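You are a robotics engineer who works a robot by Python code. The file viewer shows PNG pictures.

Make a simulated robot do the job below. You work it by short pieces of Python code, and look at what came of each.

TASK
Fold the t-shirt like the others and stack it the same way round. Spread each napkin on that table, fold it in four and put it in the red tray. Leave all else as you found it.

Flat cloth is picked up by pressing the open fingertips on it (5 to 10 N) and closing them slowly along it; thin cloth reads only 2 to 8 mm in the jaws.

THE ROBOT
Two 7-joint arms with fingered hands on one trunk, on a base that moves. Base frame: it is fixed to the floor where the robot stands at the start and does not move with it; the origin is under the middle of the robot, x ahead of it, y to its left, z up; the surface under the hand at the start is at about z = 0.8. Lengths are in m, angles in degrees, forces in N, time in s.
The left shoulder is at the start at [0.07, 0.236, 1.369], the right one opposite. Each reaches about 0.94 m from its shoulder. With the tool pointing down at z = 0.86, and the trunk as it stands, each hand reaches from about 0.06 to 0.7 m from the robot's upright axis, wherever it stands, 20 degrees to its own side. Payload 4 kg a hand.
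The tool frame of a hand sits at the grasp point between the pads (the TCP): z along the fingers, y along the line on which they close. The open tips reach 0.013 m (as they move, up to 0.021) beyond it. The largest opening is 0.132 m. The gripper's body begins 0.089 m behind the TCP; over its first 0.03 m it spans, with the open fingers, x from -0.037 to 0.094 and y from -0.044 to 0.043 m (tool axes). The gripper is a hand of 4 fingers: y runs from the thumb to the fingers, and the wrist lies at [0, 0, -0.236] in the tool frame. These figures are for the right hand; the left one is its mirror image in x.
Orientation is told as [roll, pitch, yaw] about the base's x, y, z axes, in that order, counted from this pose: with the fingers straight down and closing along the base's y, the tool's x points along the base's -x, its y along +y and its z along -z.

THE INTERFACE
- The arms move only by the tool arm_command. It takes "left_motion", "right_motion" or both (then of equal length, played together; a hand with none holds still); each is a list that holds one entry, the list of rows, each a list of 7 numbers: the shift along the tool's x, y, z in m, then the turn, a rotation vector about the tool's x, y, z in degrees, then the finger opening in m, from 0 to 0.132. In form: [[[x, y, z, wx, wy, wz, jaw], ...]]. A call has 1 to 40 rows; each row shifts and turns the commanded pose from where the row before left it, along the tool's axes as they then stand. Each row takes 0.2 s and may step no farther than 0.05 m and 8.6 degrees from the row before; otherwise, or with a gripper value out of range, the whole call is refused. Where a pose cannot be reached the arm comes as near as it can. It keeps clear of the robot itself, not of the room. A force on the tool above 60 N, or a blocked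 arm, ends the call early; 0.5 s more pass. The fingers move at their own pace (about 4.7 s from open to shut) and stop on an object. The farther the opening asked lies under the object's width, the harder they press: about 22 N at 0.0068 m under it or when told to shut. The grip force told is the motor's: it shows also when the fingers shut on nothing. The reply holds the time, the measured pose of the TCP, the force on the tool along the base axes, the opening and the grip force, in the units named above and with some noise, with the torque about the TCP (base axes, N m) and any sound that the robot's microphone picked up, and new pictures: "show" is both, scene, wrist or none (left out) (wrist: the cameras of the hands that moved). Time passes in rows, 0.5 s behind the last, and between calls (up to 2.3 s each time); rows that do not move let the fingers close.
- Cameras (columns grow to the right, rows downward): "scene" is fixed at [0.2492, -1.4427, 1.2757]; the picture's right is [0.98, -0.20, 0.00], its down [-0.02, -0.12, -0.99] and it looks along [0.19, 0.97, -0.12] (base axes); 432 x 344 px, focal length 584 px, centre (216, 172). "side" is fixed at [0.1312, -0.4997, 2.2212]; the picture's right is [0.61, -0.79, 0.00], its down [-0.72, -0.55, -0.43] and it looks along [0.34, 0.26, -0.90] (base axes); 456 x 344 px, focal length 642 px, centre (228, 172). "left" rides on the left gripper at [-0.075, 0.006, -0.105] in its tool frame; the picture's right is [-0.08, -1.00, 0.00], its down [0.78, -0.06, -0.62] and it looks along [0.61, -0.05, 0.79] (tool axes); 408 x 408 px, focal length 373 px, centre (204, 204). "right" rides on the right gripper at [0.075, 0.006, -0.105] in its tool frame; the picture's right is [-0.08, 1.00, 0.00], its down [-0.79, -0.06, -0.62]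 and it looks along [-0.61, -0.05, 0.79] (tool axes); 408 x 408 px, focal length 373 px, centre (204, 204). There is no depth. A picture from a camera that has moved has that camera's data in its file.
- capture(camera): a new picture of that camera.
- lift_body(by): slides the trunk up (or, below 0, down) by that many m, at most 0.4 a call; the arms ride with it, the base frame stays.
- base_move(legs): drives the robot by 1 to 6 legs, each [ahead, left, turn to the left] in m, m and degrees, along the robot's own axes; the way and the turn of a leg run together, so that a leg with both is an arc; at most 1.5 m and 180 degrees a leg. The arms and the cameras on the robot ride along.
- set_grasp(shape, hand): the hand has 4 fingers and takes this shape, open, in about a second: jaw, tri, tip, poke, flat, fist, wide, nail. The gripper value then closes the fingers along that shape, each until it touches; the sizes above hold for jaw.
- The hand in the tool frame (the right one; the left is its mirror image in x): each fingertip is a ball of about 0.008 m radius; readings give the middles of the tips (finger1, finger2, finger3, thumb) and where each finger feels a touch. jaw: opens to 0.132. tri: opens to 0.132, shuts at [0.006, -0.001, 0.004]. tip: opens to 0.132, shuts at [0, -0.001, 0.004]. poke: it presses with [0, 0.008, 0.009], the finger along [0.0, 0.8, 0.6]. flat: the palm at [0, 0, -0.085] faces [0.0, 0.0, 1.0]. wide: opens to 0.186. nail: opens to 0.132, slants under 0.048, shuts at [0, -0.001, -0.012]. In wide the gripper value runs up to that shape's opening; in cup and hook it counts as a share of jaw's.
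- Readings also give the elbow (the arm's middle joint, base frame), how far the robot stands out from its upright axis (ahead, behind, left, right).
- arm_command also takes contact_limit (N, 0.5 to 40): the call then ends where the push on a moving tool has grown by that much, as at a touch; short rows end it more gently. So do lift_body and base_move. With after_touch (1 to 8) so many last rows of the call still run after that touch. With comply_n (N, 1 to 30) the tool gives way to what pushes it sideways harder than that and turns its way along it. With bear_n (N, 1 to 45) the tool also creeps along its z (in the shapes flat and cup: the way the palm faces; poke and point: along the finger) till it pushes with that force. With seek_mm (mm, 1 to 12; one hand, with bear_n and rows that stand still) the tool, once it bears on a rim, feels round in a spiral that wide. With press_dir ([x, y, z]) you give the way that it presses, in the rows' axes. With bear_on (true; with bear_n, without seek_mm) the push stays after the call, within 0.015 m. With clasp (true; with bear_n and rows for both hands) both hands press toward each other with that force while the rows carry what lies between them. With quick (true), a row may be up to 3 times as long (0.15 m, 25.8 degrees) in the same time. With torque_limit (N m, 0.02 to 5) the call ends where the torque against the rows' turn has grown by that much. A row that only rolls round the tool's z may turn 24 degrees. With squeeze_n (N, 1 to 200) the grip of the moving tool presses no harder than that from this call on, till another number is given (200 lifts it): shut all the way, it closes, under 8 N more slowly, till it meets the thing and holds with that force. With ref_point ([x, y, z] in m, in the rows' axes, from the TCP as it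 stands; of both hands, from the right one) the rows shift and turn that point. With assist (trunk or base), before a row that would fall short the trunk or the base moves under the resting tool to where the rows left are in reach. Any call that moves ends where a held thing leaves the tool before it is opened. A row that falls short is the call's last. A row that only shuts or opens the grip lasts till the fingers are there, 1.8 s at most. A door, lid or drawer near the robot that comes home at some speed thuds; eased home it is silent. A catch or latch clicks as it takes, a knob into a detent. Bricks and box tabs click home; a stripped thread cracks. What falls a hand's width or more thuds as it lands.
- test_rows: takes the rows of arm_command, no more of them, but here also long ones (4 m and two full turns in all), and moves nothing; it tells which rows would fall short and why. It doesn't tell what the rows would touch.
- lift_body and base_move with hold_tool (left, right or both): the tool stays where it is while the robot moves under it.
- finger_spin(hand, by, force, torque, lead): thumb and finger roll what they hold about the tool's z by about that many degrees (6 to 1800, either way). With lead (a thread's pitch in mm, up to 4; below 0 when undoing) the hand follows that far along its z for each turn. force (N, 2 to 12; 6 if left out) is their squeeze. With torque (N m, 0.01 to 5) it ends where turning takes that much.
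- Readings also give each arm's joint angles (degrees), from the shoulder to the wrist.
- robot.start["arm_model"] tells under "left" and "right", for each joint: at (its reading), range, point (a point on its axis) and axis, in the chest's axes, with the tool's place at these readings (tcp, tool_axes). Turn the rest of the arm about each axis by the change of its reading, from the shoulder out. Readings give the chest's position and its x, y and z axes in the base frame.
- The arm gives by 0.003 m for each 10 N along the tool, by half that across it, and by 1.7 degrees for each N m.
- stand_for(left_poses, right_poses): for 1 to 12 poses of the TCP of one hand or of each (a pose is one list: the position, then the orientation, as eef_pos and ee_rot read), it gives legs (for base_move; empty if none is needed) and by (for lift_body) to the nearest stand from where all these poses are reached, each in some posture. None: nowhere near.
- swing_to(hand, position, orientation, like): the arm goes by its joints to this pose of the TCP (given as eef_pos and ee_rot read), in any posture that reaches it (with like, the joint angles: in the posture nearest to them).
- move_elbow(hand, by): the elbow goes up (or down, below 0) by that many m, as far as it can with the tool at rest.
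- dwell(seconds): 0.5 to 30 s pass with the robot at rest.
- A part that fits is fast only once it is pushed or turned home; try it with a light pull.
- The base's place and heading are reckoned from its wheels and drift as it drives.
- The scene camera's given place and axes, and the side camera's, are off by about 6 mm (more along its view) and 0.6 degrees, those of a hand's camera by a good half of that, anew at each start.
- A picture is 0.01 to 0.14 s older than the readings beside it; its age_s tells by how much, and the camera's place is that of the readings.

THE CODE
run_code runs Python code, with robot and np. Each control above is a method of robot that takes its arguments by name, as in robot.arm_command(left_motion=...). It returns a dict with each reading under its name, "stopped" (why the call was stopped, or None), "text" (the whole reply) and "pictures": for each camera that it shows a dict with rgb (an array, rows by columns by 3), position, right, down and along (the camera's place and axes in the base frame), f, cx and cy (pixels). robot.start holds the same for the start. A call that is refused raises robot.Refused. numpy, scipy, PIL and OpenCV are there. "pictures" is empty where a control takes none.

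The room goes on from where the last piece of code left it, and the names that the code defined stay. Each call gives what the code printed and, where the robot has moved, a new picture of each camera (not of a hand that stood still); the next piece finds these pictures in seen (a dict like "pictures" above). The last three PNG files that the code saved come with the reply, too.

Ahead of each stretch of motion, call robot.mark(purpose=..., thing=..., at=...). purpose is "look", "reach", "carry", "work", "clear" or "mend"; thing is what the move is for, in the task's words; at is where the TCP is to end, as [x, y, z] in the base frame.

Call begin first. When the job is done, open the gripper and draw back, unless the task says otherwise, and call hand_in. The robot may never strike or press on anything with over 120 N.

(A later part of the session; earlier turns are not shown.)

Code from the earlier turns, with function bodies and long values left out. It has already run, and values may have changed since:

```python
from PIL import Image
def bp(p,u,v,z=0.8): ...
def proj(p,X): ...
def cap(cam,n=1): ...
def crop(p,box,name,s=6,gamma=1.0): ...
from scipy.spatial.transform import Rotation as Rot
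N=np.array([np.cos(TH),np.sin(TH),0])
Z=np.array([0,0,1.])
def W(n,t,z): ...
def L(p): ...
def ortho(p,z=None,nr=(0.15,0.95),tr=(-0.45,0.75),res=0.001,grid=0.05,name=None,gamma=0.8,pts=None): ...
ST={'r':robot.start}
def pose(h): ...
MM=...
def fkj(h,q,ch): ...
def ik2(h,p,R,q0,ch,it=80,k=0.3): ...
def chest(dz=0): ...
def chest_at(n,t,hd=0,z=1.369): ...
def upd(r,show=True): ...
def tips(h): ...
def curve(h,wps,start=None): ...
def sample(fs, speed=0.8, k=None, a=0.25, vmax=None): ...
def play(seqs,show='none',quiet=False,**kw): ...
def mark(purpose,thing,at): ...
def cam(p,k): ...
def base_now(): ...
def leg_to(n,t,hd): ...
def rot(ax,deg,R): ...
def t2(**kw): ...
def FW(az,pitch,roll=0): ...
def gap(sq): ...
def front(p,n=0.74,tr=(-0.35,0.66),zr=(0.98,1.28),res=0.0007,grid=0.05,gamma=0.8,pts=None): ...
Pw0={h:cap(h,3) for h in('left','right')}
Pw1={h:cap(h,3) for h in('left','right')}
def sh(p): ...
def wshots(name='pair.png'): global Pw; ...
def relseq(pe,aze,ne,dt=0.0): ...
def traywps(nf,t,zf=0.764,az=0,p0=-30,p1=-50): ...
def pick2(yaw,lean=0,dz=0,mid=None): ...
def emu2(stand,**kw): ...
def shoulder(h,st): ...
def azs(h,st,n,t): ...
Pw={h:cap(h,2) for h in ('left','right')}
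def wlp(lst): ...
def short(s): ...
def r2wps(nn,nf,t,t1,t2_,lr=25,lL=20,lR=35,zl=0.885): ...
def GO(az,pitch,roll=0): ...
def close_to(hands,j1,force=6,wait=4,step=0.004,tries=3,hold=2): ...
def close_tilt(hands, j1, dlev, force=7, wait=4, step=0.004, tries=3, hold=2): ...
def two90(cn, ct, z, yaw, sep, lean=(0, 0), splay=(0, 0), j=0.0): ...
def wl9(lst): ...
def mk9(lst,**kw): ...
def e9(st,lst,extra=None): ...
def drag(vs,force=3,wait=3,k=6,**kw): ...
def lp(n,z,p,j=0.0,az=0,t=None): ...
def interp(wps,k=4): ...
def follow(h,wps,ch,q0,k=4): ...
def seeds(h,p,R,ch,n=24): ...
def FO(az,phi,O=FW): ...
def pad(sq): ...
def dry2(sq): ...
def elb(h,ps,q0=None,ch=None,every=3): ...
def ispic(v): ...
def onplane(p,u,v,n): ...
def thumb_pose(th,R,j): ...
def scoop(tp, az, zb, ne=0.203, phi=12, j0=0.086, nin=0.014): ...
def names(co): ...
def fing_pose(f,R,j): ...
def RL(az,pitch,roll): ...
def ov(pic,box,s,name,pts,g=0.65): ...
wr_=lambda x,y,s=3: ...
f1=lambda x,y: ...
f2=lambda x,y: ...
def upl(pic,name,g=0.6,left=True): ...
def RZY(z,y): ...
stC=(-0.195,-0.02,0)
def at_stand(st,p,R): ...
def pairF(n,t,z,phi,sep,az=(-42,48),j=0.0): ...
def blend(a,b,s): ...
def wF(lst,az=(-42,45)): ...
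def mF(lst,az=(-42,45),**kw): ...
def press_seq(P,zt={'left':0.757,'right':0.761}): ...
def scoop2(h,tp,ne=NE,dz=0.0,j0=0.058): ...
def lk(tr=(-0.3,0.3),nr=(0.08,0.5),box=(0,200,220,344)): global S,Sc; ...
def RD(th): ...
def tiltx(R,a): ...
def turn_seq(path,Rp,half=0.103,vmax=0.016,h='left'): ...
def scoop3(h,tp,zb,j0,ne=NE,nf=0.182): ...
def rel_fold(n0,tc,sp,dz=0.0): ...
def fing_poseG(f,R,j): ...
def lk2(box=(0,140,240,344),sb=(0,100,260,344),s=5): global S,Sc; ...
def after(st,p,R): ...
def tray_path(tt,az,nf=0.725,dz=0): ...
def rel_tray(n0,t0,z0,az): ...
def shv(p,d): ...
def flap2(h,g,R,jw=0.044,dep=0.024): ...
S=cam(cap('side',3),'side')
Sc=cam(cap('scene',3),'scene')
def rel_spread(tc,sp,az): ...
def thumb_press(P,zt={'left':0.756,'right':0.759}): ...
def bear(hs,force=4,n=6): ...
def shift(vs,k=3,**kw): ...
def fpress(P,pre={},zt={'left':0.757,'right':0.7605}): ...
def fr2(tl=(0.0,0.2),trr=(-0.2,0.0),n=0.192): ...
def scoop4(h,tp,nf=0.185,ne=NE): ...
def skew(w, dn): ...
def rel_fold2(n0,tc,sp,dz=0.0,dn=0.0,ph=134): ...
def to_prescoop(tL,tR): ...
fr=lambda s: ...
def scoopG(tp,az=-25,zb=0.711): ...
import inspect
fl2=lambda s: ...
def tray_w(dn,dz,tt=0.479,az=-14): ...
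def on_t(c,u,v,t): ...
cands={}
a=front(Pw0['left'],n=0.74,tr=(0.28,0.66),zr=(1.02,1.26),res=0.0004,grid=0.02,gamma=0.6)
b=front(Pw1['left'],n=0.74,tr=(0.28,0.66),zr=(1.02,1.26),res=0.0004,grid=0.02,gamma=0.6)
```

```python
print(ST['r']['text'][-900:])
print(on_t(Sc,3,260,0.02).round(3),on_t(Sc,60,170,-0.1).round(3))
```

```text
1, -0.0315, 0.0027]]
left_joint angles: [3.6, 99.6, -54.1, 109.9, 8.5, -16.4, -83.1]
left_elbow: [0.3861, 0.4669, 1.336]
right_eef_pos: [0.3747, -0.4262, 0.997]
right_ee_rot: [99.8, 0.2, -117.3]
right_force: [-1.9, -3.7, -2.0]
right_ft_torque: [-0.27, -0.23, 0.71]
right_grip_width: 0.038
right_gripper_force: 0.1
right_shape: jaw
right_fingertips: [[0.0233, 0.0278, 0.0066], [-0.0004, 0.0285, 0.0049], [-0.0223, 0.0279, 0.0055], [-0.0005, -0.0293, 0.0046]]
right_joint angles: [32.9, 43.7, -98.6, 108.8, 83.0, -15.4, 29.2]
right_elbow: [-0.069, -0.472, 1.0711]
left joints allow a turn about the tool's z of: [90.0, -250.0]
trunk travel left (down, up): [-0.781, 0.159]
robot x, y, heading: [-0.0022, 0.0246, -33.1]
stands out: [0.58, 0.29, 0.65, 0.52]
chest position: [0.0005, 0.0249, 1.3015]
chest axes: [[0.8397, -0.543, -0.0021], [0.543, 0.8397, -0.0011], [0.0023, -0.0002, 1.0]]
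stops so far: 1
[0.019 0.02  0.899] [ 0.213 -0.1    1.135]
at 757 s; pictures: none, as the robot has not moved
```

```python
def clear_left(P,p):
    # min clearance of left arm capsules to wall (t=0.645) and sill box
    pts=[];Pl=np.array([L(x) for x in P]);pl=L(p)
    for a,b,r in [(Pl[1],Pl[3],0.06),(Pl[3],Pl[5],0.05),(Pl[5],pl+(Pl[5]-pl)*0.3,0.045)]:
        for s in np.linspace(0,1,10): pts.append((a+(b-a)*s,r))
    cw=min(0.645-x[1]-r for x,r in pts)
    cs=min(np.linalg.norm([max(0,x[0]-0.56),max(0,0.58-x[1]),max(0,0.985-x[2],x[2]-1.025)])-r for x,r in pts)
    return round(cw,3),round(cs,3)
qL0=np.array([33,44,-99,109,83,-15,29.]);print(MM['left']['rg'].tolist(),MM['right']['rg'].tolist())
print(MM['left']['at'],MM['right']['at'])
# natural left posture for FW: solve from several seeds
for seed in ([33,44,-99,109,83,-15,29],[40,30,-60,90,60,0,0],[50,20,-80,90,80,0,0]):
    q,e,P,mg=ik2('left',W(0.37,0.19,1.0),FW(-6,10),seed,chest_at(*stC,z=1.302));print(q.round(),round(e,4),L(P[3]).round(2))
```

```text
[[-66.0, 170.0], [-23.0, 147.0], [-147.0, 147.0], [2.0, 144.0], [-84.0, 84.0], [-115.0, 115.0], [-172.0, 172.0]] [[-66.0, 170.0], [-23.0, 147.0], [-147.0, 147.0], [2.0, 144.0], [-84.0, 84.0], [-115.0, 115.0], [-172.0, 172.0]]
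[ 143.76    6.57 -120.3    95.74  -61.81   50.7   -92.46] [ -0.38 137.39  -4.    97.63 -76.81  46.09  11.5 ]
[ -6.  38. -42. 113.  45.   0.  22.] 0.0 [-0.13  0.41  1.01]
[ -7.  37. -41. 113.  44.   0.  22.] 0.0 [-0.14  0.41  1.01]
[ -6.  38. -42. 113.  44.   0.  22.] 0.0 [-0.13  0.41  1.01]
at 757 s; pictures: none, as the robot has not moved
```

```python
res=[]
for n_ in (-0.02,0.02,0.05):
  for t_ in (0.06,0.11,0.16,0.2):
    for hd in (0,10,20,30):
      for z_ in (1.302,1.22):
        ch=chest_at(n_,t_,hd,z_)
        for azl in (5,):
          pl_=W(0.745,0.552,1.09);Rl=FO(azl,-38)
          q,e,P,mg=ik2('left',pl_,Rl,[20,30,-42,70,45,0,22],ch,it=40)
          pr_=W(0.745,0.36,1.09);Rr=FO(38,-38)
          q2,e2,P2,mg2=ik2('right',pr_,Rr,[20,30,-42,70,45,0,22],ch,it=40)
          if e<0.002 and e2<0.002: res.append((n_,t_,hd,z_,azl,q.round().astype(int).tolist(),clear_left(P,pl_),q2.round().astype(int).tolist()))
for x in res:print(x)
```

```text
24, 38], (np.float64(0.031), np.float64(-0.027)), [44, 14, -57, 68, 27, 18, 20])
(-0.02, 0.2, 20, 1.302, 5, [46, -8, -14, 25, 8, 56, 13], (np.float64(0.054), np.float64(0.009)), [34, 21, -51, 67, 34, 25, 20])
(-0.02, 0.2, 20, 1.22, 5, [45, 1, -42, 45, 37, 32, 40], (np.float64(0.054), np.float64(-0.001)), [37, 26, -50, 80, 29, 14, 19])
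(-0.02, 0.2, 30, 1.22, 5, [53, -17, -19, 24, 6, 49, 12], (np.float64(0.054), np.float64(0.011)), [28, 38, -43, 89, 34, 10, 20])
(0.02, 0.06, 0, 1.22, 5, [21, 38, -22, 72, 39, 24, 51], (np.float64(0.054), np.float64(0.011)), [50, -22, -55, 34, 23, 29, 9])
(0.02, 0.06, 10, 1.302, 5, [35, 19, -27, 44, 36, 44, 50], (np.float64(0.054), np.float64(0.011)), [43, -14, -49, 35, 26, 36, 7])
(0.02, 0.06, 10, 1.22, 5, [34, 27, -31, 62, 35, 28, 49], (np.float64(0.054), np.float64(0.011)), [48, -5, -63, 53, 34, 17, 16])
(0.02, 0.06, 20, 1.302, 5, [46, 5, -18, 27, 11, 56, 28], (np.float64(0.054), np.float64(0.011)), [40, 3, -56, 52, 38, 24, 15])
(0.02, 0.06, 20, 1.22, 5, [44, 14, -37, 48, 31, 35, 48], (np.float64(0.054), np.float64(0.011)), [43, 9, -57, 68, 35, 11, 12])
(0.02, 0.06, 30, 1.22, 5, [54, -4, -25, 27, 11, 49, 30], (np.float64(0.054), np.float64(0.011)), [36, 21, -50, 80, 36, 7, 9])
(0.02, 0.11, 0, 1.302, 5, [21, 28, -22, 63, 42, 34, 48], (np.float64(0.054), np.float64(0.011)), [44, -20, -46, 31, 14, 42, 0])
(0.02, 0.11, 0, 1.22, 5, [20, 36, -24, 78, 40, 21, 46], (np.float64(0.046), np.float64(-0.011)), [49, -11, -65, 49, 30, 21, 18])
(0.02, 0.11, 10, 1.302, 5, [32, 17, -30, 51, 39, 39, 47], (np.float64(0.054), np.float64(0.011)), [41, -3, -59, 48, 33, 28, 16])
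(0.02, 0.11, 10, 1.22, 5, [32, 25, -33, 68, 37, 25, 44], (np.float64(0.054), np.float64(0.004)), [45, 4, -62, 64, 32, 14, 15])
(0.02, 0.11, 20, 1.302, 5, [42, 3, -28, 34, 27, 49, 39], (np.float64(0.054), np.float64(0.011)), [36, 11, -55, 63, 37, 22, 15])
(0.02, 0.11, 20, 1.22, 5, [42, 13, -40, 54, 34, 30, 44], (np.float64(0.054), np.float64(0.011)), [39, 16, -55, 77, 33, 10, 12])
(0.02, 0.11, 30, 1.22, 5, [50, -4, -37, 35, 26, 41, 39], (np.float64(0.054), np.float64(0.011)), [32, 28, -48, 87, 36, 7, 11])
(0.02, 0.16, 0, 1.302, 5, [20, 25, -24, 67, 43, 32, 43], (np.float64(0.054), np.float64(-0.011)), [42, -9, -60, 43, 27, 34, 16])
(0.02, 0.16, 0, 1.22, 5, [20, 32, -26, 82, 41, 19, 40], (np.float64(0.014), np.float64(-0.031)), [47, -2, -65, 60, 28, 19, 18])
(0.02, 0.16, 10, 1.302, 5, [30, 15, -33, 56, 40, 36, 43], (np.float64(0.054), np.float64(0.007)), [39, 6, -59, 59, 33, 26, 17])
(0.02, 0.16, 10, 1.22, 5, [31, 22, -36, 72, 38, 22, 40], (np.float64(0.033), np.float64(-0.017)), [42, 11, -59, 73, 29, 14, 15])
(0.02, 0.16, 20, 1.302, 5, [39, 2, -34, 39, 34, 45, 40], (np.float64(0.054), np.float64(0.011)), [32, 18, -54, 71, 35, 21, 15])
(0.02, 0.16, 20, 1.22, 5, [40, 10, -43, 58, 37, 27, 41], (np.float64(0.054), np.float64(-0.005)), [36, 23, -53, 84, 32, 10, 13])
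(0.02, 0.16, 30, 1.302, 5, [53, -14, -16, 10, 0, 63, 10], (np.float64(0.054), np.float64(0.009)), [24, 29, -46, 81, 39, 18, 15])
(0.02, 0.16, 30, 1.22, 5, [47, -5, -44, 41, 32, 36, 40], (np.float64(0.054), np.float64(0.011)), [27, 34, -45, 93, 36, 7, 13])
(0.02, 0.2, 0, 1.302, 5, [19, 22, -26, 70, 43, 31, 39], (np.float64(0.03), np.float64(-0.035)), [41, -2, -62, 51, 28, 31, 18])
(0.02, 0.2, 0, 1.22, 5, [20, 29, -28, 84, 42, 17, 36], (np.float64(-0.008), np.float64(-0.044)), [45, 4, -63, 66, 26, 18, 18])
(0.02, 0.2, 10, 1.302, 5, [29, 13, -35, 58, 42, 34, 39], (np.float64(0.048), np.float64(-0.017)), [36, 12, -58, 65, 32, 25, 17])
(0.02, 0.2, 10, 1.22, 5, [31, 20, -38, 74, 40, 20, 36], (np.float64(0.009), np.float64(-0.039)), [40, 17, -57, 78, 28, 14, 16])
(0.02, 0.2, 20, 1.302, 5, [38, 0, -37, 42, 37, 42, 38], (np.float64(0.054), np.float64(0.007)), [30, 24, -52, 76, 35, 21, 16])
(0.02, 0.2, 20, 1.22, 5, [39, 8, -45, 61, 39, 25, 38], (np.float64(0.033), np.float64(-0.025)), [33, 28, -51, 88, 31, 10, 15])
(0.02, 0.2, 30, 1.302, 5, [46, -15, -18, 22, 2, 57, 8], (np.float64(0.054), np.float64(0.009)), [20, 34, -44, 85, 39, 19, 17])
(0.02, 0.2, 30, 1.22, 5, [45, -7, -47, 43, 35, 33, 39], (np.float64(0.054), np.float64(0.006)), [24, 40, -43, 97, 36, 7, 16])
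(0.05, 0.06, 0, 1.22, 5, [15, 41, -20, 79, 41, 22, 51], (np.float64(0.054), np.float64(0.006)), [48, -17, -67, 46, 32, 20, 15])
(0.05, 0.06, 10, 1.302, 5, [29, 23, -28, 54, 38, 39, 51], (np.float64(0.054), np.float64(0.011)), [40, -9, -59, 45, 35, 28, 12])
(0.05, 0.06, 10, 1.22, 5, [29, 31, -30, 71, 36, 25, 48], (np.float64(0.054), np.float64(0.011)), [45, -2, -65, 61, 35, 13, 13])
(0.05, 0.06, 20, 1.302, 5, [39, 10, -32, 39, 32, 47, 47], (np.float64(0.054), np.float64(0.011)), [36, 5, -58, 60, 39, 21, 11])
(0.05, 0.06, 20, 1.22, 5, [39, 19, -38, 59, 32, 30, 47], (np.float64(0.054), np.float64(0.011)), [40, 10, -58, 74, 36, 8, 9])
(0.05, 0.06, 30, 1.22, 5, [48, 4, -41, 42, 28, 39, 46], (np.float64(0.054), np.float64(0.011)), [33, 21, -51, 85, 38, 5, 6])
(0.05, 0.11, 0, 1.302, 5, [15, 30, -20, 71, 43, 32, 47], (np.float64(0.054), np.float64(0.008)), [41, -14, -60, 42, 28, 33, 11])
(0.05, 0.11, 0, 1.22, 5, [15, 38, -22, 84, 42, 19, 45], (np.float64(0.033), np.float64(-0.019)), [46, -7, -68, 59, 31, 16, 16])
(0.05, 0.11, 10, 1.302, 5, [26, 21, -31, 61, 40, 36, 46], (np.float64(0.054), np.float64(0.011)), [38, 1, -62, 58, 35, 24, 13])
(0.05, 0.11, 10, 1.22, 5, [27, 29, -33, 76, 37, 22, 43], (np.float64(0.051), np.float64(-0.004)), [42, 6, -62, 72, 33, 11, 12])
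(0.05, 0.11, 20, 1.302, 5, [36, 9, -36, 46, 36, 42, 45], (np.float64(0.054), np.float64(0.011)), [33, 13, -56, 70, 37, 20, 11])
(0.05, 0.11, 20, 1.22, 5, [37, 17, -41, 64, 35, 26, 43], (np.float64(0.054), np.float64(0.011)), [36, 17, -56, 83, 34, 8, 9])
(0.05, 0.11, 30, 1.302, 5, [44, -6, -26, 29, 13, 54, 26], (np.float64(0.054), np.float64(0.011)), [25, 23, -49, 81, 40, 16, 9])
(0.05, 0.11, 30, 1.22, 5, [45, 3, -46, 49, 32, 33, 44], (np.float64(0.054), np.float64(0.011)), [29, 28, -48, 93, 37, 5, 7])
(0.05, 0.16, 0, 1.302, 5, [14, 27, -23, 75, 43, 30, 41], (np.float64(0.041), np.float64(-0.024)), [39, -4, -64, 54, 30, 28, 15])
(0.05, 0.16, 0, 1.22, 5, [15, 34, -24, 88, 42, 17, 39], (np.float64(0.002), np.float64(-0.039)), [44, 1, -66, 68, 29, 15, 15])
(0.05, 0.16, 10, 1.302, 5, [25, 19, -33, 65, 41, 33, 41], (np.float64(0.054), np.float64(-0.008)), [35, 9, -60, 67, 33, 23, 14])
(0.05, 0.16, 10, 1.22, 5, [26, 26, -35, 79, 39, 20, 38], (np.float64(0.019), np.float64(-0.026)), [39, 13, -60, 80, 30, 11, 12])
(0.05, 0.16, 20, 1.302, 5, [34, 8, -40, 51, 39, 38, 42], (np.float64(0.054), np.float64(0.009)), [29, 20, -54, 78, 36, 19, 12])
(0.05, 0.16, 20, 1.22, 5, [35, 15, -43, 68, 37, 24, 39], (np.float64(0.041), np.float64(-0.013)), [33, 24, -53, 90, 33, 8, 10])
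(0.05, 0.16, 30, 1.302, 5, [41, -7, -34, 35, 25, 49, 32], (np.float64(0.054), np.float64(0.011)), [20, 29, -46, 87, 40, 17, 11])
(0.05, 0.16, 30, 1.22, 5, [43, 2, -49, 53, 36, 29, 42], (np.float64(0.054), np.float64(0.007)), [24, 35, -46, 98, 37, 5, 10])
(0.05, 0.2, 0, 1.302, 5, [14, 24, -25, 77, 44, 29, 37], (np.float64(0.018), np.float64(-0.047)), [38, 2, -64, 61, 29, 27, 16])
(0.05, 0.2, 0, 1.22, 5, [15, 31, -26, 90, 43, 16, 34], (np.float64(-0.02), np.float64(-0.048)), [42, 7, -64, 74, 27, 15, 15])
(0.05, 0.2, 10, 1.302, 5, [24, 16, -35, 67, 42, 32, 38], (np.float64(0.033), np.float64(-0.032)), [33, 14, -59, 73, 32, 23, 14])
(0.05, 0.2, 10, 1.22, 5, [26, 23, -37, 81, 40, 19, 34], (np.float64(-0.003), np.float64(-0.041)), [37, 19, -58, 85, 29, 11, 13])
(0.05, 0.2, 20, 1.302, 5, [33, 5, -42, 54, 40, 36, 39], (np.float64(0.054), np.float64(-0.008)), [26, 25, -52, 83, 36, 19, 13])
(0.05, 0.2, 20, 1.22, 5, [35, 12, -45, 70, 39, 22, 36], (np.float64(0.017), np.float64(-0.034)), [30, 30, -51, 94, 33, 8, 12])
(0.05, 0.2, 30, 1.302, 5, [39, -9, -38, 38, 30, 47, 33], (np.float64(0.054), np.float64(0.01)), [17, 34, -44, 91, 40, 17, 13])
(0.05, 0.2, 30, 1.22, 5, [41, 0, -52, 56, 38, 27, 39], (np.float64(0.046), np.float64(-0.017)), [20, 40, -43, 102, 38, 6, 12])
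at 757 s; pictures: none, as the robot has not moved
```

```python
stD=(0.02,0.11,15);AZB=(10,38)
def before(st,p,R):
    n0,t0,h0=base_now();Rz=Rot.from_euler('z',h0-st[2],degrees=True).as_matrix();return W(n0,t0,0)+Rz@(p-W(st[0],st[1],0)),Rz@R
aL=(W(0.605,0.495,1.05),FO(AZB[0],-35));aR=(W(0.625,0.29,1.05),FO(AZB[1],-35))
bL=before(stD,*aL);bR=before(stD,*aR);print(L(bL[0]).round(3),L(bR[0]).round(3))
wl=[(W(0.60,0.31,0.97),RL(-12,-20,135),0.044),(W(0.63,0.18,1.02),RL(-20,15,60),0.044),(*bL,0.044)]
wr=[(*bR,0.044)]
sq=sample({'left':curve('left',wl)[0],'right':curve('right',wr)[0]});dry2(sq);print(gap(sq))
ql=elb('left',sq['left'],every=4);qr=elb('right',sq['right'],every=8)
ch=chest_at(*stD,z=1.302)
for p,R in [aL,(W(0.68,0.54,1.06),FO(10,-38)),(W(0.755,0.552,1.05),FO(10,-38)),(W(0.745,0.552,1.095),FO(10,-38)),(W(0.64,0.50,1.135),FO(5,-10))]:
    ql,e,P,mg=ik2('left',p,R,ql,ch,it=14,k=0.05);print(ql.round(),round(e,4),L(P[3]).round(2),L(P[5]).round(2),clear_left(P,p))
```

```text
[0.69  0.053 1.05 ] [ 0.602 -0.133  1.05 ]
34 every row is in reach
left 
0.079
0 [  4  99 -54 110   8 -17 -83] 0.0 elb [0.23 0.56 1.33]
4 [  4 100 -58 116  19 -20 -74] 0.0 elb [0.23 0.57 1.33]
8 [  4  94 -62 123  40 -27 -67] 0.0 elb [0.23 0.57 1.29]
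12 [  4  86 -62 121  49 -20 -52] 0.0 elb [0.23 0.56 1.25]
16 [  4  74 -60 115  56  -9 -35] 0.0 elb [0.23 0.54 1.18]
20 [  4  58 -55 108  60   1 -19] 0.0 elb [0.23 0.5  1.1 ]
24 [  6  46 -50 100  56  10   4] 0.0 elb [0.23 0.45 1.05]
28 [ 10  32 -45  90  51  20  26] 0.0 elb [0.24 0.37 1.  ]
32 [ 12  23 -40  82  49  26  37] 0.0 elb [0.24 0.32 0.99]
33 [ 12  22 -40  82  48  27  38] 0.0 elb [0.24 0.32 0.98]
0 [ 29  44 -93 109  79 -14  29] 0.0 elb [ 0.06 -0.47  1.07]
8 [ 16  38 -72 106  64  -3  22] 0.0 elb [ 0.03 -0.43  1.03]
16 [ 16  31 -66 100  54   5  16] 0.0 elb [ 0.05 -0.39  1.01]
24 [ 19  25 -64  93  47  12  11] 0.0 elb [ 0.08 -0.37  1.  ]
32 [ 22  21 -63  88  42  17   8] 0.0 elb [ 0.1  -0.35  1.  ]
33 [ 22  21 -63  88  42  17   8] 0.0 elb [ 0.1  -0.35  1.  ]
[ 12.  22. -39.  82.  48.  27.  38.] 0.0 [0.08 0.49 0.98] [0.41 0.45 0.92] (np.float64(0.097), np.float64(0.032))
[ 25.  15. -34.  59.  44.  36.  45.] 0.0 [0.17 0.47 1.  ] [0.5  0.5  0.92] (np.float64(0.072), np.float64(0.021))
[ 44.   1. -20.  20.  34.  57.  42.] 0.0 [0.28 0.42 1.07] [0.57 0.51 0.91] (np.float64(0.06), np.float64(0.047))
[ 39.  10. -40.  41.  48.  35.  53.] 0.0 [0.24 0.46 1.05] [0.56 0.51 0.95] (np.float64(0.06), np.float64(0.025))
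[ 27.  47. -51. 109.  34. -20.  41.] 0.0 [0.09 0.62 1.09] [0.41 0.48 1.09] (np.float64(-0.037), np.float64(0.0))
at 757 s; pictures: scene, side
```

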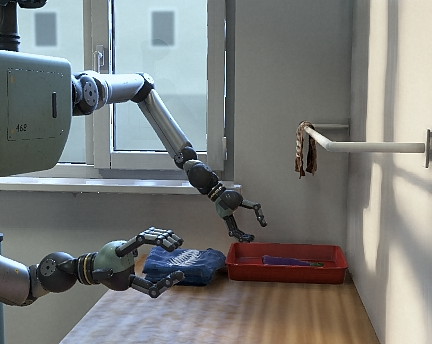

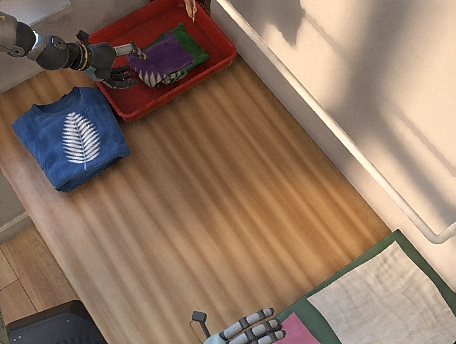

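```python
wl=[(W(0.615,0.30,0.965),RL(-12,-20,135),0.044),(W(0.65,0.17,1.02),RL(-20,15,60),0.044),(*bL,0.044)]
sq=sample({'left':curve('left',wl)[0],'right':curve('right',wr)[0]})
mark('reach','brown napkin',bL[0])
if dry2(sq): r=play(sq)
for h in('left','right'):
    e=np.array(ST['r'][h+'_elbow']);print(h,L(e).round(3),L(after(stD,e,np.eye(3))[0]).round(3))
print(ST['r']['stands out'],leg_to(*stD))
```

```text
34 every row is in reach
left 
left ntz [0.6897 0.0525 1.0498] rpy [124.5, -5.5, -130.0] F [0.7, -2.2, -2.4] w 0.0436 gf 0.1 q [16, 26, -48, 82, 57, 23, 42]
right ntz [ 0.6024 -0.1341  1.0501] rpy [118.6, -20.9, -105.2] F [-1.9, -3.6, -2.5] w 0.0422 gf 0.0 q [35, 24, -84, 86, 59, 8, 18]
clock 763.8 base [-0.0022, 0.0246, -33.1] chest z 1.3012
left [0.26  0.329 0.997] [0.094 0.511 0.997]
right [ 0.148 -0.382  1.032] [ 0.363 -0.157  1.032]
[0.7, 0.29, 0.45, 0.42] [0.029041320655018472, 0.08844671844863418, 30.900000000000002]
at 764 s; pictures: scene, right, left, side
```

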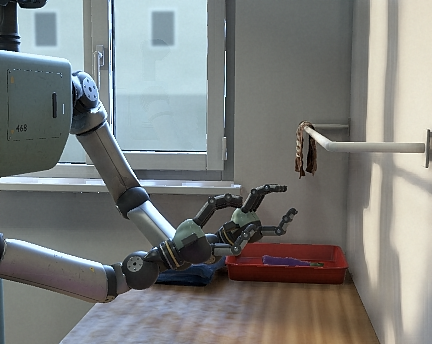

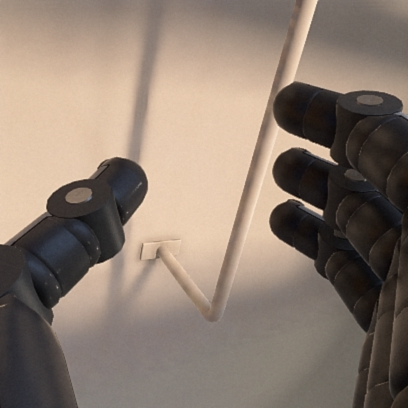

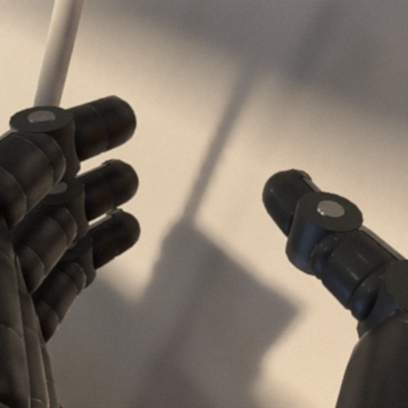

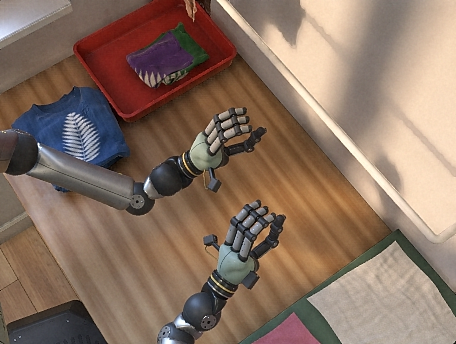

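```python
Sc=cam(cap('scene',3),'scene');S=cam(cap('side',3),'side')
crop(Sc,(60,160,320,320),'scene_c.png',6,0.6)
for h in('left','right'):
    q=np.array(ST['r'][h+'_joint angles']);p,R,P,J=fkj(h,q,chest())
    print(h,[ (L(x).round(3).tolist(),proj(Sc,x).round(0).tolist()) for x in P[3:]])
print('sill',on_t(Sc,120,184,0.58).round(3),on_t(Sc,120,192,0.58).round(3),on_t(Sc,241,186,0.58).round(3))
print('sill side',[L(bp(sh(S),u,v,1.02)).round(3) for u,v in [(72,8),(0,45)]])
```

```text
left [([0.261, 0.33, 0.996], [132.0, 201.0]), ([0.428, 0.125, 0.897], [177.0, 255.0]), ([0.503, 0.118, 0.918], [206.0, 249.0]), ([0.546, 0.103, 0.949], [223.0, 238.0])]
right [([0.149, -0.38, 1.033], [-35.0, 248.0]), ([0.321, -0.189, 0.919], [99.0, 283.0]), ([0.394, -0.179, 0.946], [135.0, 270.0]), ([0.442, -0.168, 0.971], [160.0, 257.0])]
sill [0.16 0.58 1.01] [0.16  0.58  0.983] [0.562 0.58  1.012]
sill side [array([0.545, 0.567, 1.02 ]), array([0.358, 0.569, 1.02 ])]
at 764 s; pictures: scene_c.png
```

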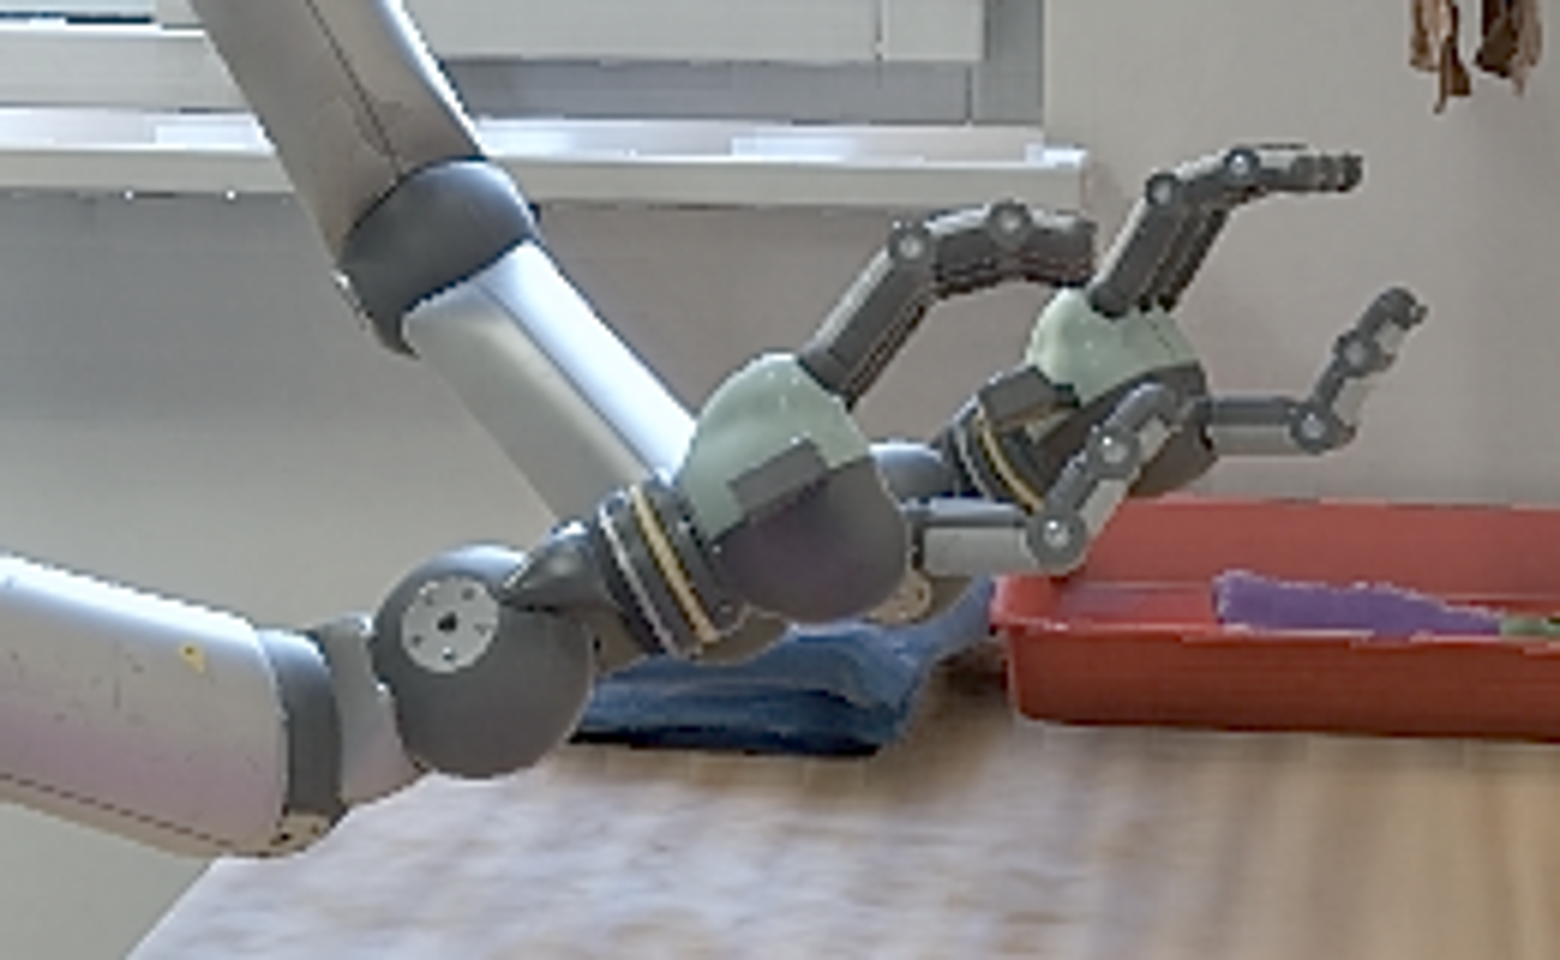

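```python
print('stack',on_t(Sc,157,246.5,0.52).round(3),on_t(Sc,210,249,0.55).round(3),on_t(Sc,150,263,0.30).round(3))
stD=(0.045,0.07,17);ch=chest_at(*stD,z=1.302)
for h in('left','right'):
    e=np.array(ST['r'][h+'_elbow']);print(h,'elbow after',L(after(stD,e,np.eye(3))[0]).round(3),'tcp',L(after(stD,*pose(h))[0]).round(3))
for ph in(-38,-30):
  for h,az_,t_ in(('left',10,0.552),('right',38,0.36)):
    q=np.array(ST['r'][h+'_joint angles']);R=FO(az_,ph);c=W(0.735,t_,1.07)
    for p,_,_ in [thumb_pose(c-0.05*N-0.018*Z,R,0.044),thumb_pose(c+0.017*N-0.012*Z,R,0.044),(c+0.024*Z,R,0),(W(0.68,t_,1.14),R,0)]:
        q,e,P,mg=ik2(h,p,R,q,ch,it=14,k=0.05);print(ph,h,L(p).round(3),q.round().astype(int),round(e,4),'elb',L(P[3]).round(2),'w',L(P[4]).round(3),L(P[5]).round(3))
```

```text
stack [0.296 0.52  0.817] [0.465 0.55  0.807] [0.32  0.3   0.824]
left elbow after [0.105 0.473 0.997] tcp [0.616 0.475 1.05 ]
right elbow after [ 0.397 -0.185  1.032] tcp [0.644 0.271 1.05 ]
-38 left [0.662 0.551 1.075] [ 25  24 -42  65  51  30  54] 0.0 elb [0.15 0.48 1.02] w [0.416 0.467 0.912] [0.479 0.51  0.932]
-38 left [0.729 0.551 1.081] [ 35  14 -39  46  47  36  55] 0.0 elb [0.23 0.44 1.04] w [0.486 0.462 0.924] [0.546 0.51  0.938]
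-38 left [0.735 0.552 1.094] [ 36  15 -40  48  46  34  54] 0.0 elb [0.23 0.45 1.04] w [0.49  0.464 0.936] [0.552 0.511 0.951]
-38 left [0.68  0.552 1.14 ] [ 29  29 -44  74  48  20  51] 0.0 elb [0.16 0.51 1.04] w [0.432 0.477 0.968] [0.497 0.511 0.997]
-38 right [0.663 0.358 1.075] [ 38   8 -80  69  57  10  17] 0.0 elb [ 0.39 -0.09  1.03] w [0.459 0.167 0.932] [0.516 0.212 0.961]
-38 right [0.73  0.358 1.081] [ 43   5 -75  55  52  15  24] 0.0 elb [ 0.41 -0.06  1.05] w [0.521 0.172 0.941] [0.583 0.212 0.967]
-38 right [0.735 0.36  1.094] [ 43   5 -74  57  50  13  23] 0.0 elb [ 0.41 -0.06  1.06] w [0.527 0.173 0.953] [0.588 0.215 0.979]
-38 right [0.68 0.36 1.14] [ 43  11 -78  77  52   3  14] 0.0 elb [ 0.42 -0.1   1.05] w [0.482 0.167 0.99 ] [0.533 0.215 1.025]
-30 left [0.666 0.551 1.078] [ 23  31 -45  76  46  17  49] 0.0 elb [0.13 0.51 1.03] w [0.395 0.48  0.939] [0.464 0.51  0.961]
-30 left [0.733 0.551 1.084] [ 33  23 -44  61  42  21  50] 0.0 elb [0.2  0.48 1.04] w [0.463 0.476 0.949] [0.531 0.51  0.967]
-30 left [0.735 0.552 1.094] [ 33  23 -44  62  41  20  50] 0.0 elb [0.2  0.49 1.04] w [0.465 0.478 0.958] [0.533 0.511 0.978]
-30 left [0.68  0.552 1.14 ] [ 27  35 -44  84  42   9  47] 0.0 elb [0.14 0.53 1.05] w [0.409 0.488 0.994] [0.478 0.511 1.024]
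-30 right [0.666 0.358 1.078] [ 39  11 -79  76  53   0  17] 0.0 elb [ 0.4  -0.1   1.04] w [0.451 0.164 0.954] [0.505 0.212 0.985]
-30 right [0.733 0.358 1.084] [ 43   8 -75  65  48   4  25] 0.0 elb [ 0.42 -0.08  1.05] w [0.515 0.166 0.964] [0.572 0.212 0.991]
-30 right [0.735 0.36  1.094] [ 43   9 -75  66  47   3  24] 0.0 elb [ 0.42 -0.08  1.06] w [0.517 0.168 0.973] [0.574 0.215 1.001]
-30 right [0.68 0.36 1.14] [ 43  13 -77  84  49  -6  15] 0.0 elb [ 0.42 -0.11  1.05] w [0.471 0.165 1.01 ] [0.519 0.215 1.047]
at 764 s; pictures: none, as the robot has not moved
```

```python
mark('reach','brown napkin',after(stD,*pose('left'))[0])
r=robot.base_move(legs=[leg_to(*stD)]);upd(r,True);print(base_now(),r['stopped'],L(r['left_elbow']).round(3))
S=cam(cap('side',3),'side');Sc=cam(cap('scene',3),'scene');wshots()
def upr(P_):
    a=np.rot90((255*(P_['left']['rgb']/255.)**0.6).astype(np.uint8),-1);b=np.rot90((255*(P_['right']['rgb']/255.)**0.6).astype(np.uint8),1)
    Image.fromarray(np.hstack([a,b])).resize((1836,918),Image.LANCZOS).save('pair.png')
upr(Pw)
crop(S,(0,0,260,200),'side.png',5,0.65);crop(Sc,(130,105,370,300),'scene_c.png',6,0.6)
```

```text
left ntz [0.6038 0.4924 1.0499] rpy [124.5, -5.4, -95.2] F [1.9, -1.4, -2.6] w 0.0436 gf 0.1 q [16, 26, -48, 82, 57, 23, 42]
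right ntz [0.6377 0.2896 1.05  ] rpy [118.6, -20.8, -70.5] F [0.2, -4.1, -2.7] w 0.0422 gf 0.1 q [35, 24, -84, 86, 59, 8, 18]
clock 765.9 base [0.066, 0.0533, 2.0] chest z 1.3013
(np.float64(0.047287132832727), np.float64(0.070433068004028), np.float64(19.2)) None [0.094 0.475 0.997]
at 766 s; pictures: scene, right, left, side, pair.png, side.png, scene_c.png
```

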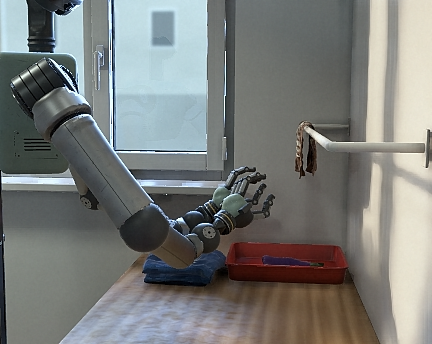

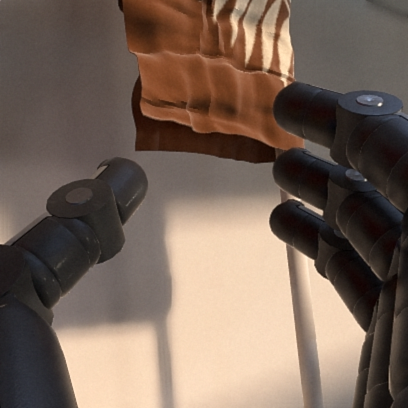

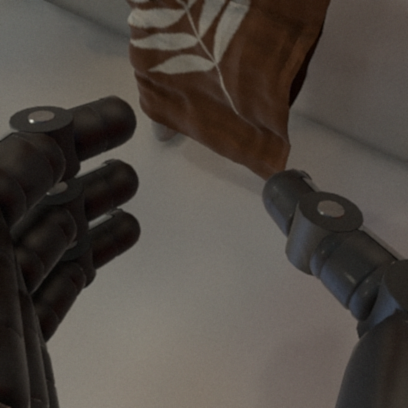

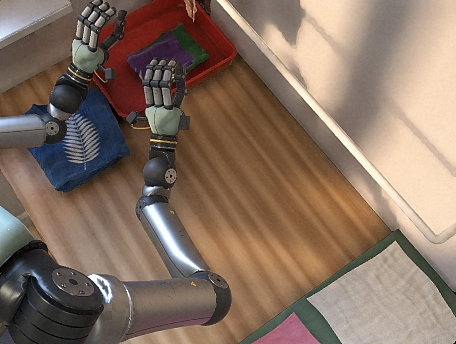

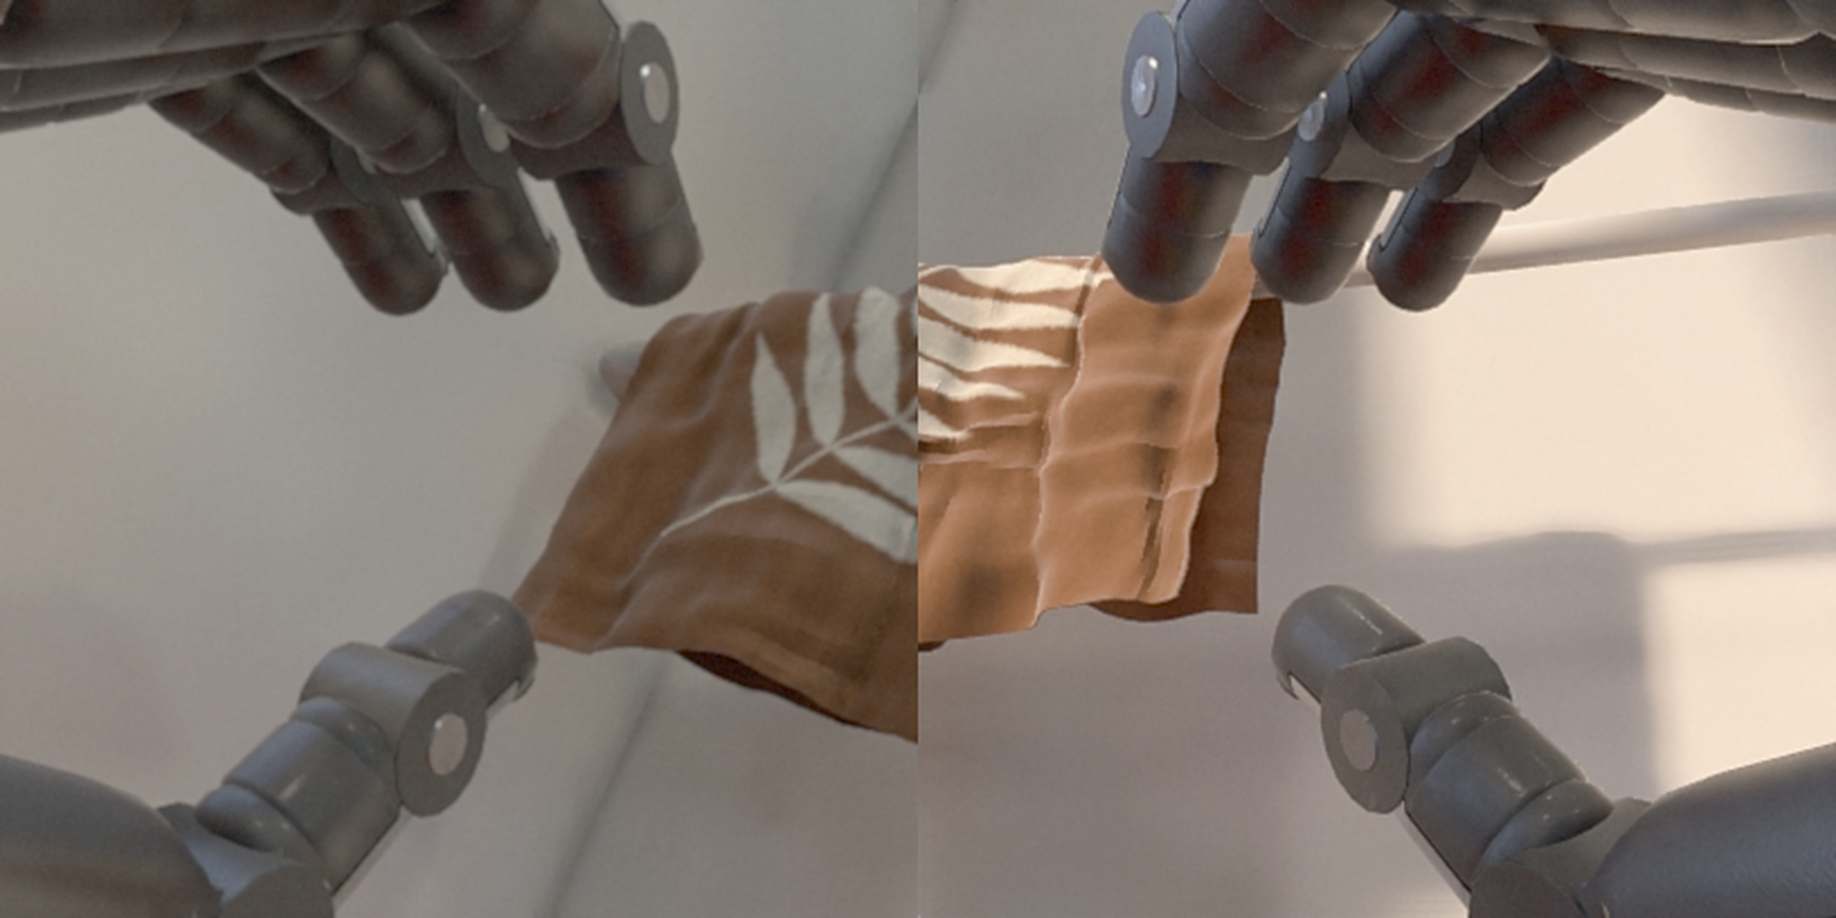

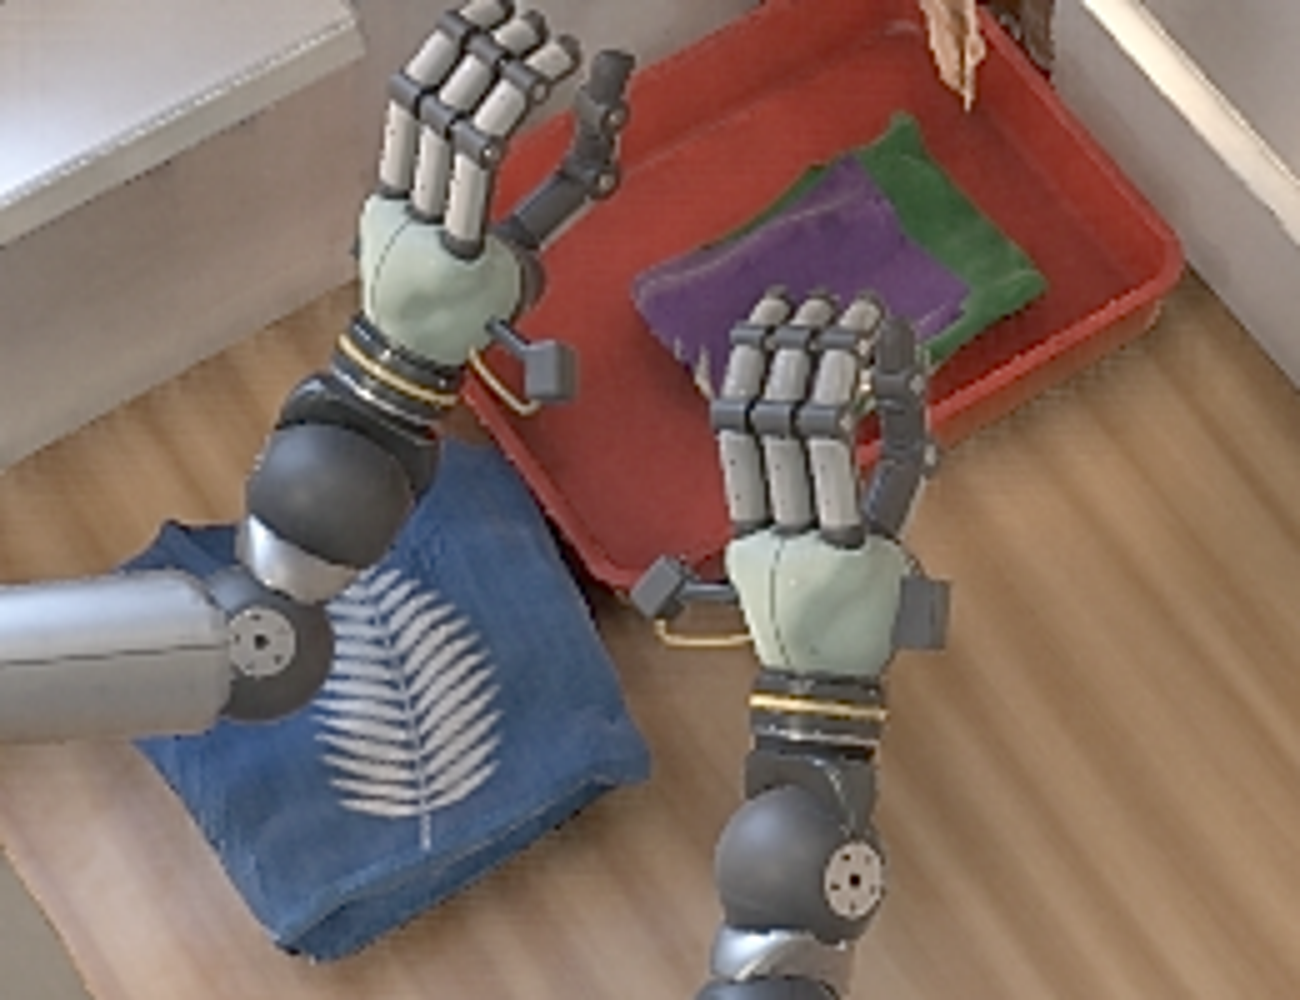

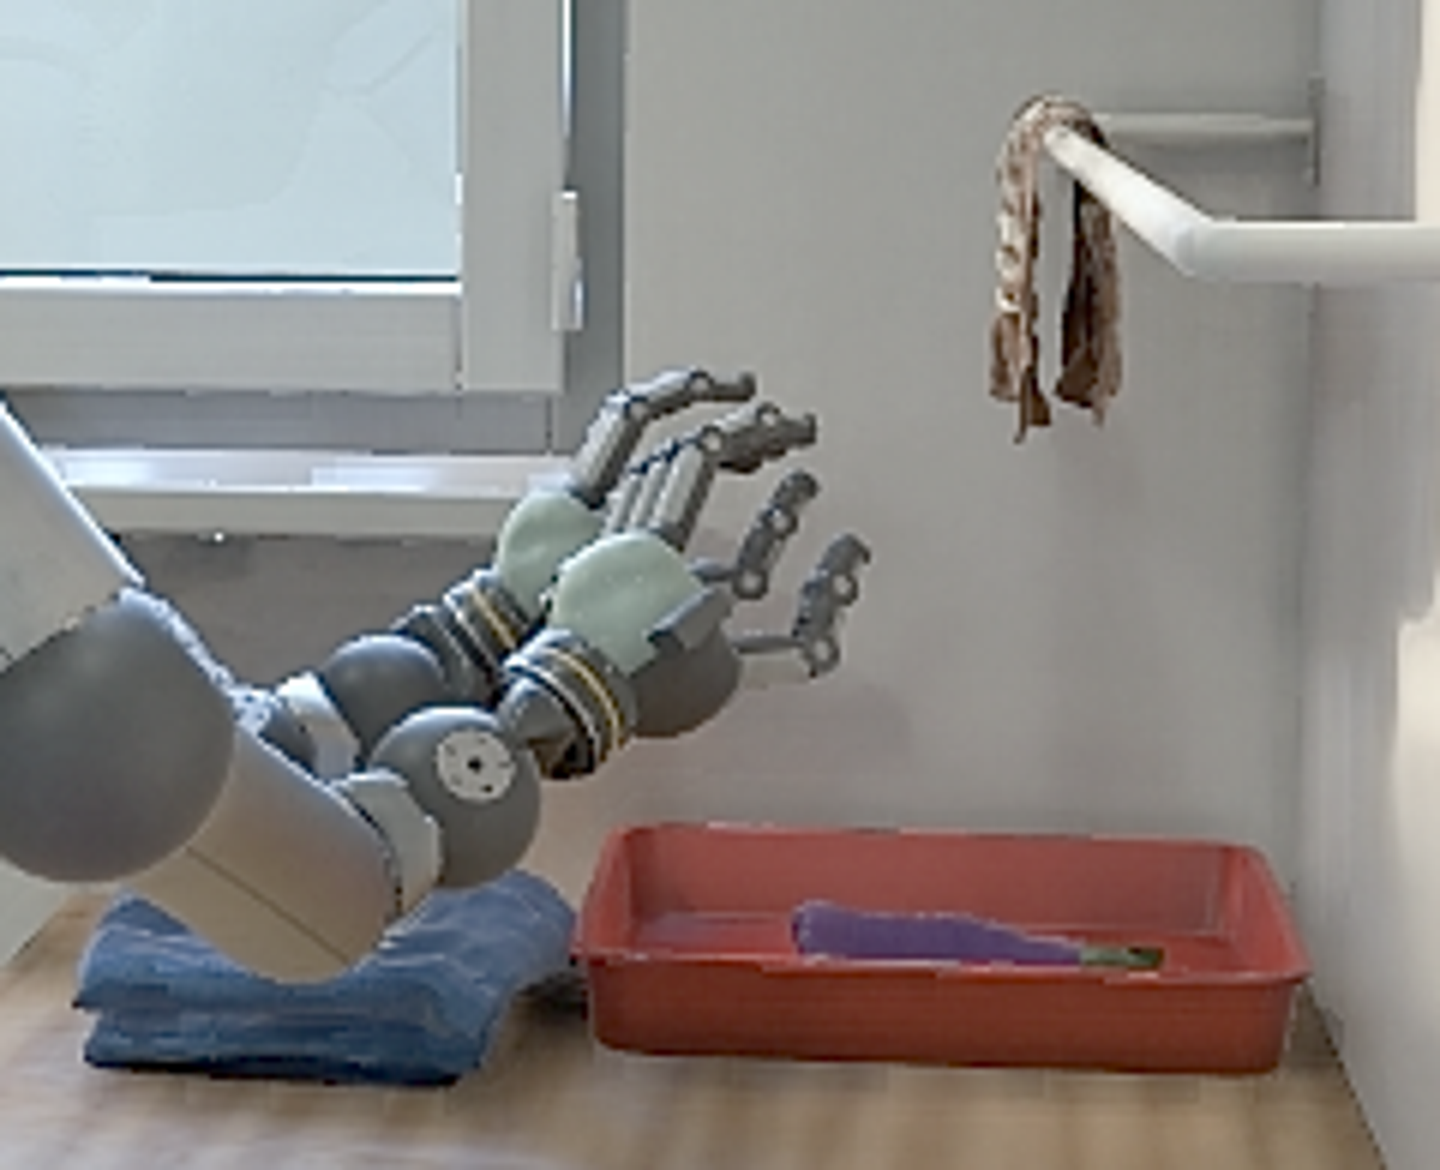

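```python
Pw={h:cap(h,4) for h in('left','right')};PwA=dict(Pw)
crop(Pw['right'],(110,0,310,180),'u1.png',7,0.6)
crop(Pw['left'],(190,40,340,200),'u2.png',7,0.45)
for h in('left','right'):
    tp=tips(h);print(h,tp)
    p,R=pose(h);ft=np.array(ST['r'][h+'_fingertips'])
    for x in ft: X=p+R@x;print(L(X).round(3),(proj(S,X)*5).round(0),((proj(Sc,X)-[130,105])*6).round(0))
```

```text
left [[0.7079 0.2725 1.0799]
 [0.7093 0.2958 1.0777]
 [0.7117 0.3193 1.0753]
 [0.7422 0.2876 1.0256]]
[0.596 0.47  1.08 ] [544.  63.] [721. 386.]
[0.59  0.492 1.078] [508.  39.] [712. 385.]
[0.585 0.515 1.075] [474.  14.] [705. 384.]
[0.624 0.494 1.026] [588.  77.] [776. 486.]
right [[0.6758 0.1151 1.0689]
 [0.6821 0.0944 1.0762]
 [0.6904 0.0737 1.0837]
 [0.7152 0.0856 1.0263]]
[0.612 0.31  1.069] [770. 303.] [740. 448.]
[0.624 0.292 1.076] [815. 308.] [766. 438.]
[0.638 0.275 1.084] [863. 309.] [796. 427.]
[0.658 0.293 1.026] [888. 334.] [839. 547.]
at 766 s; pictures: u1.png, u2.png
```

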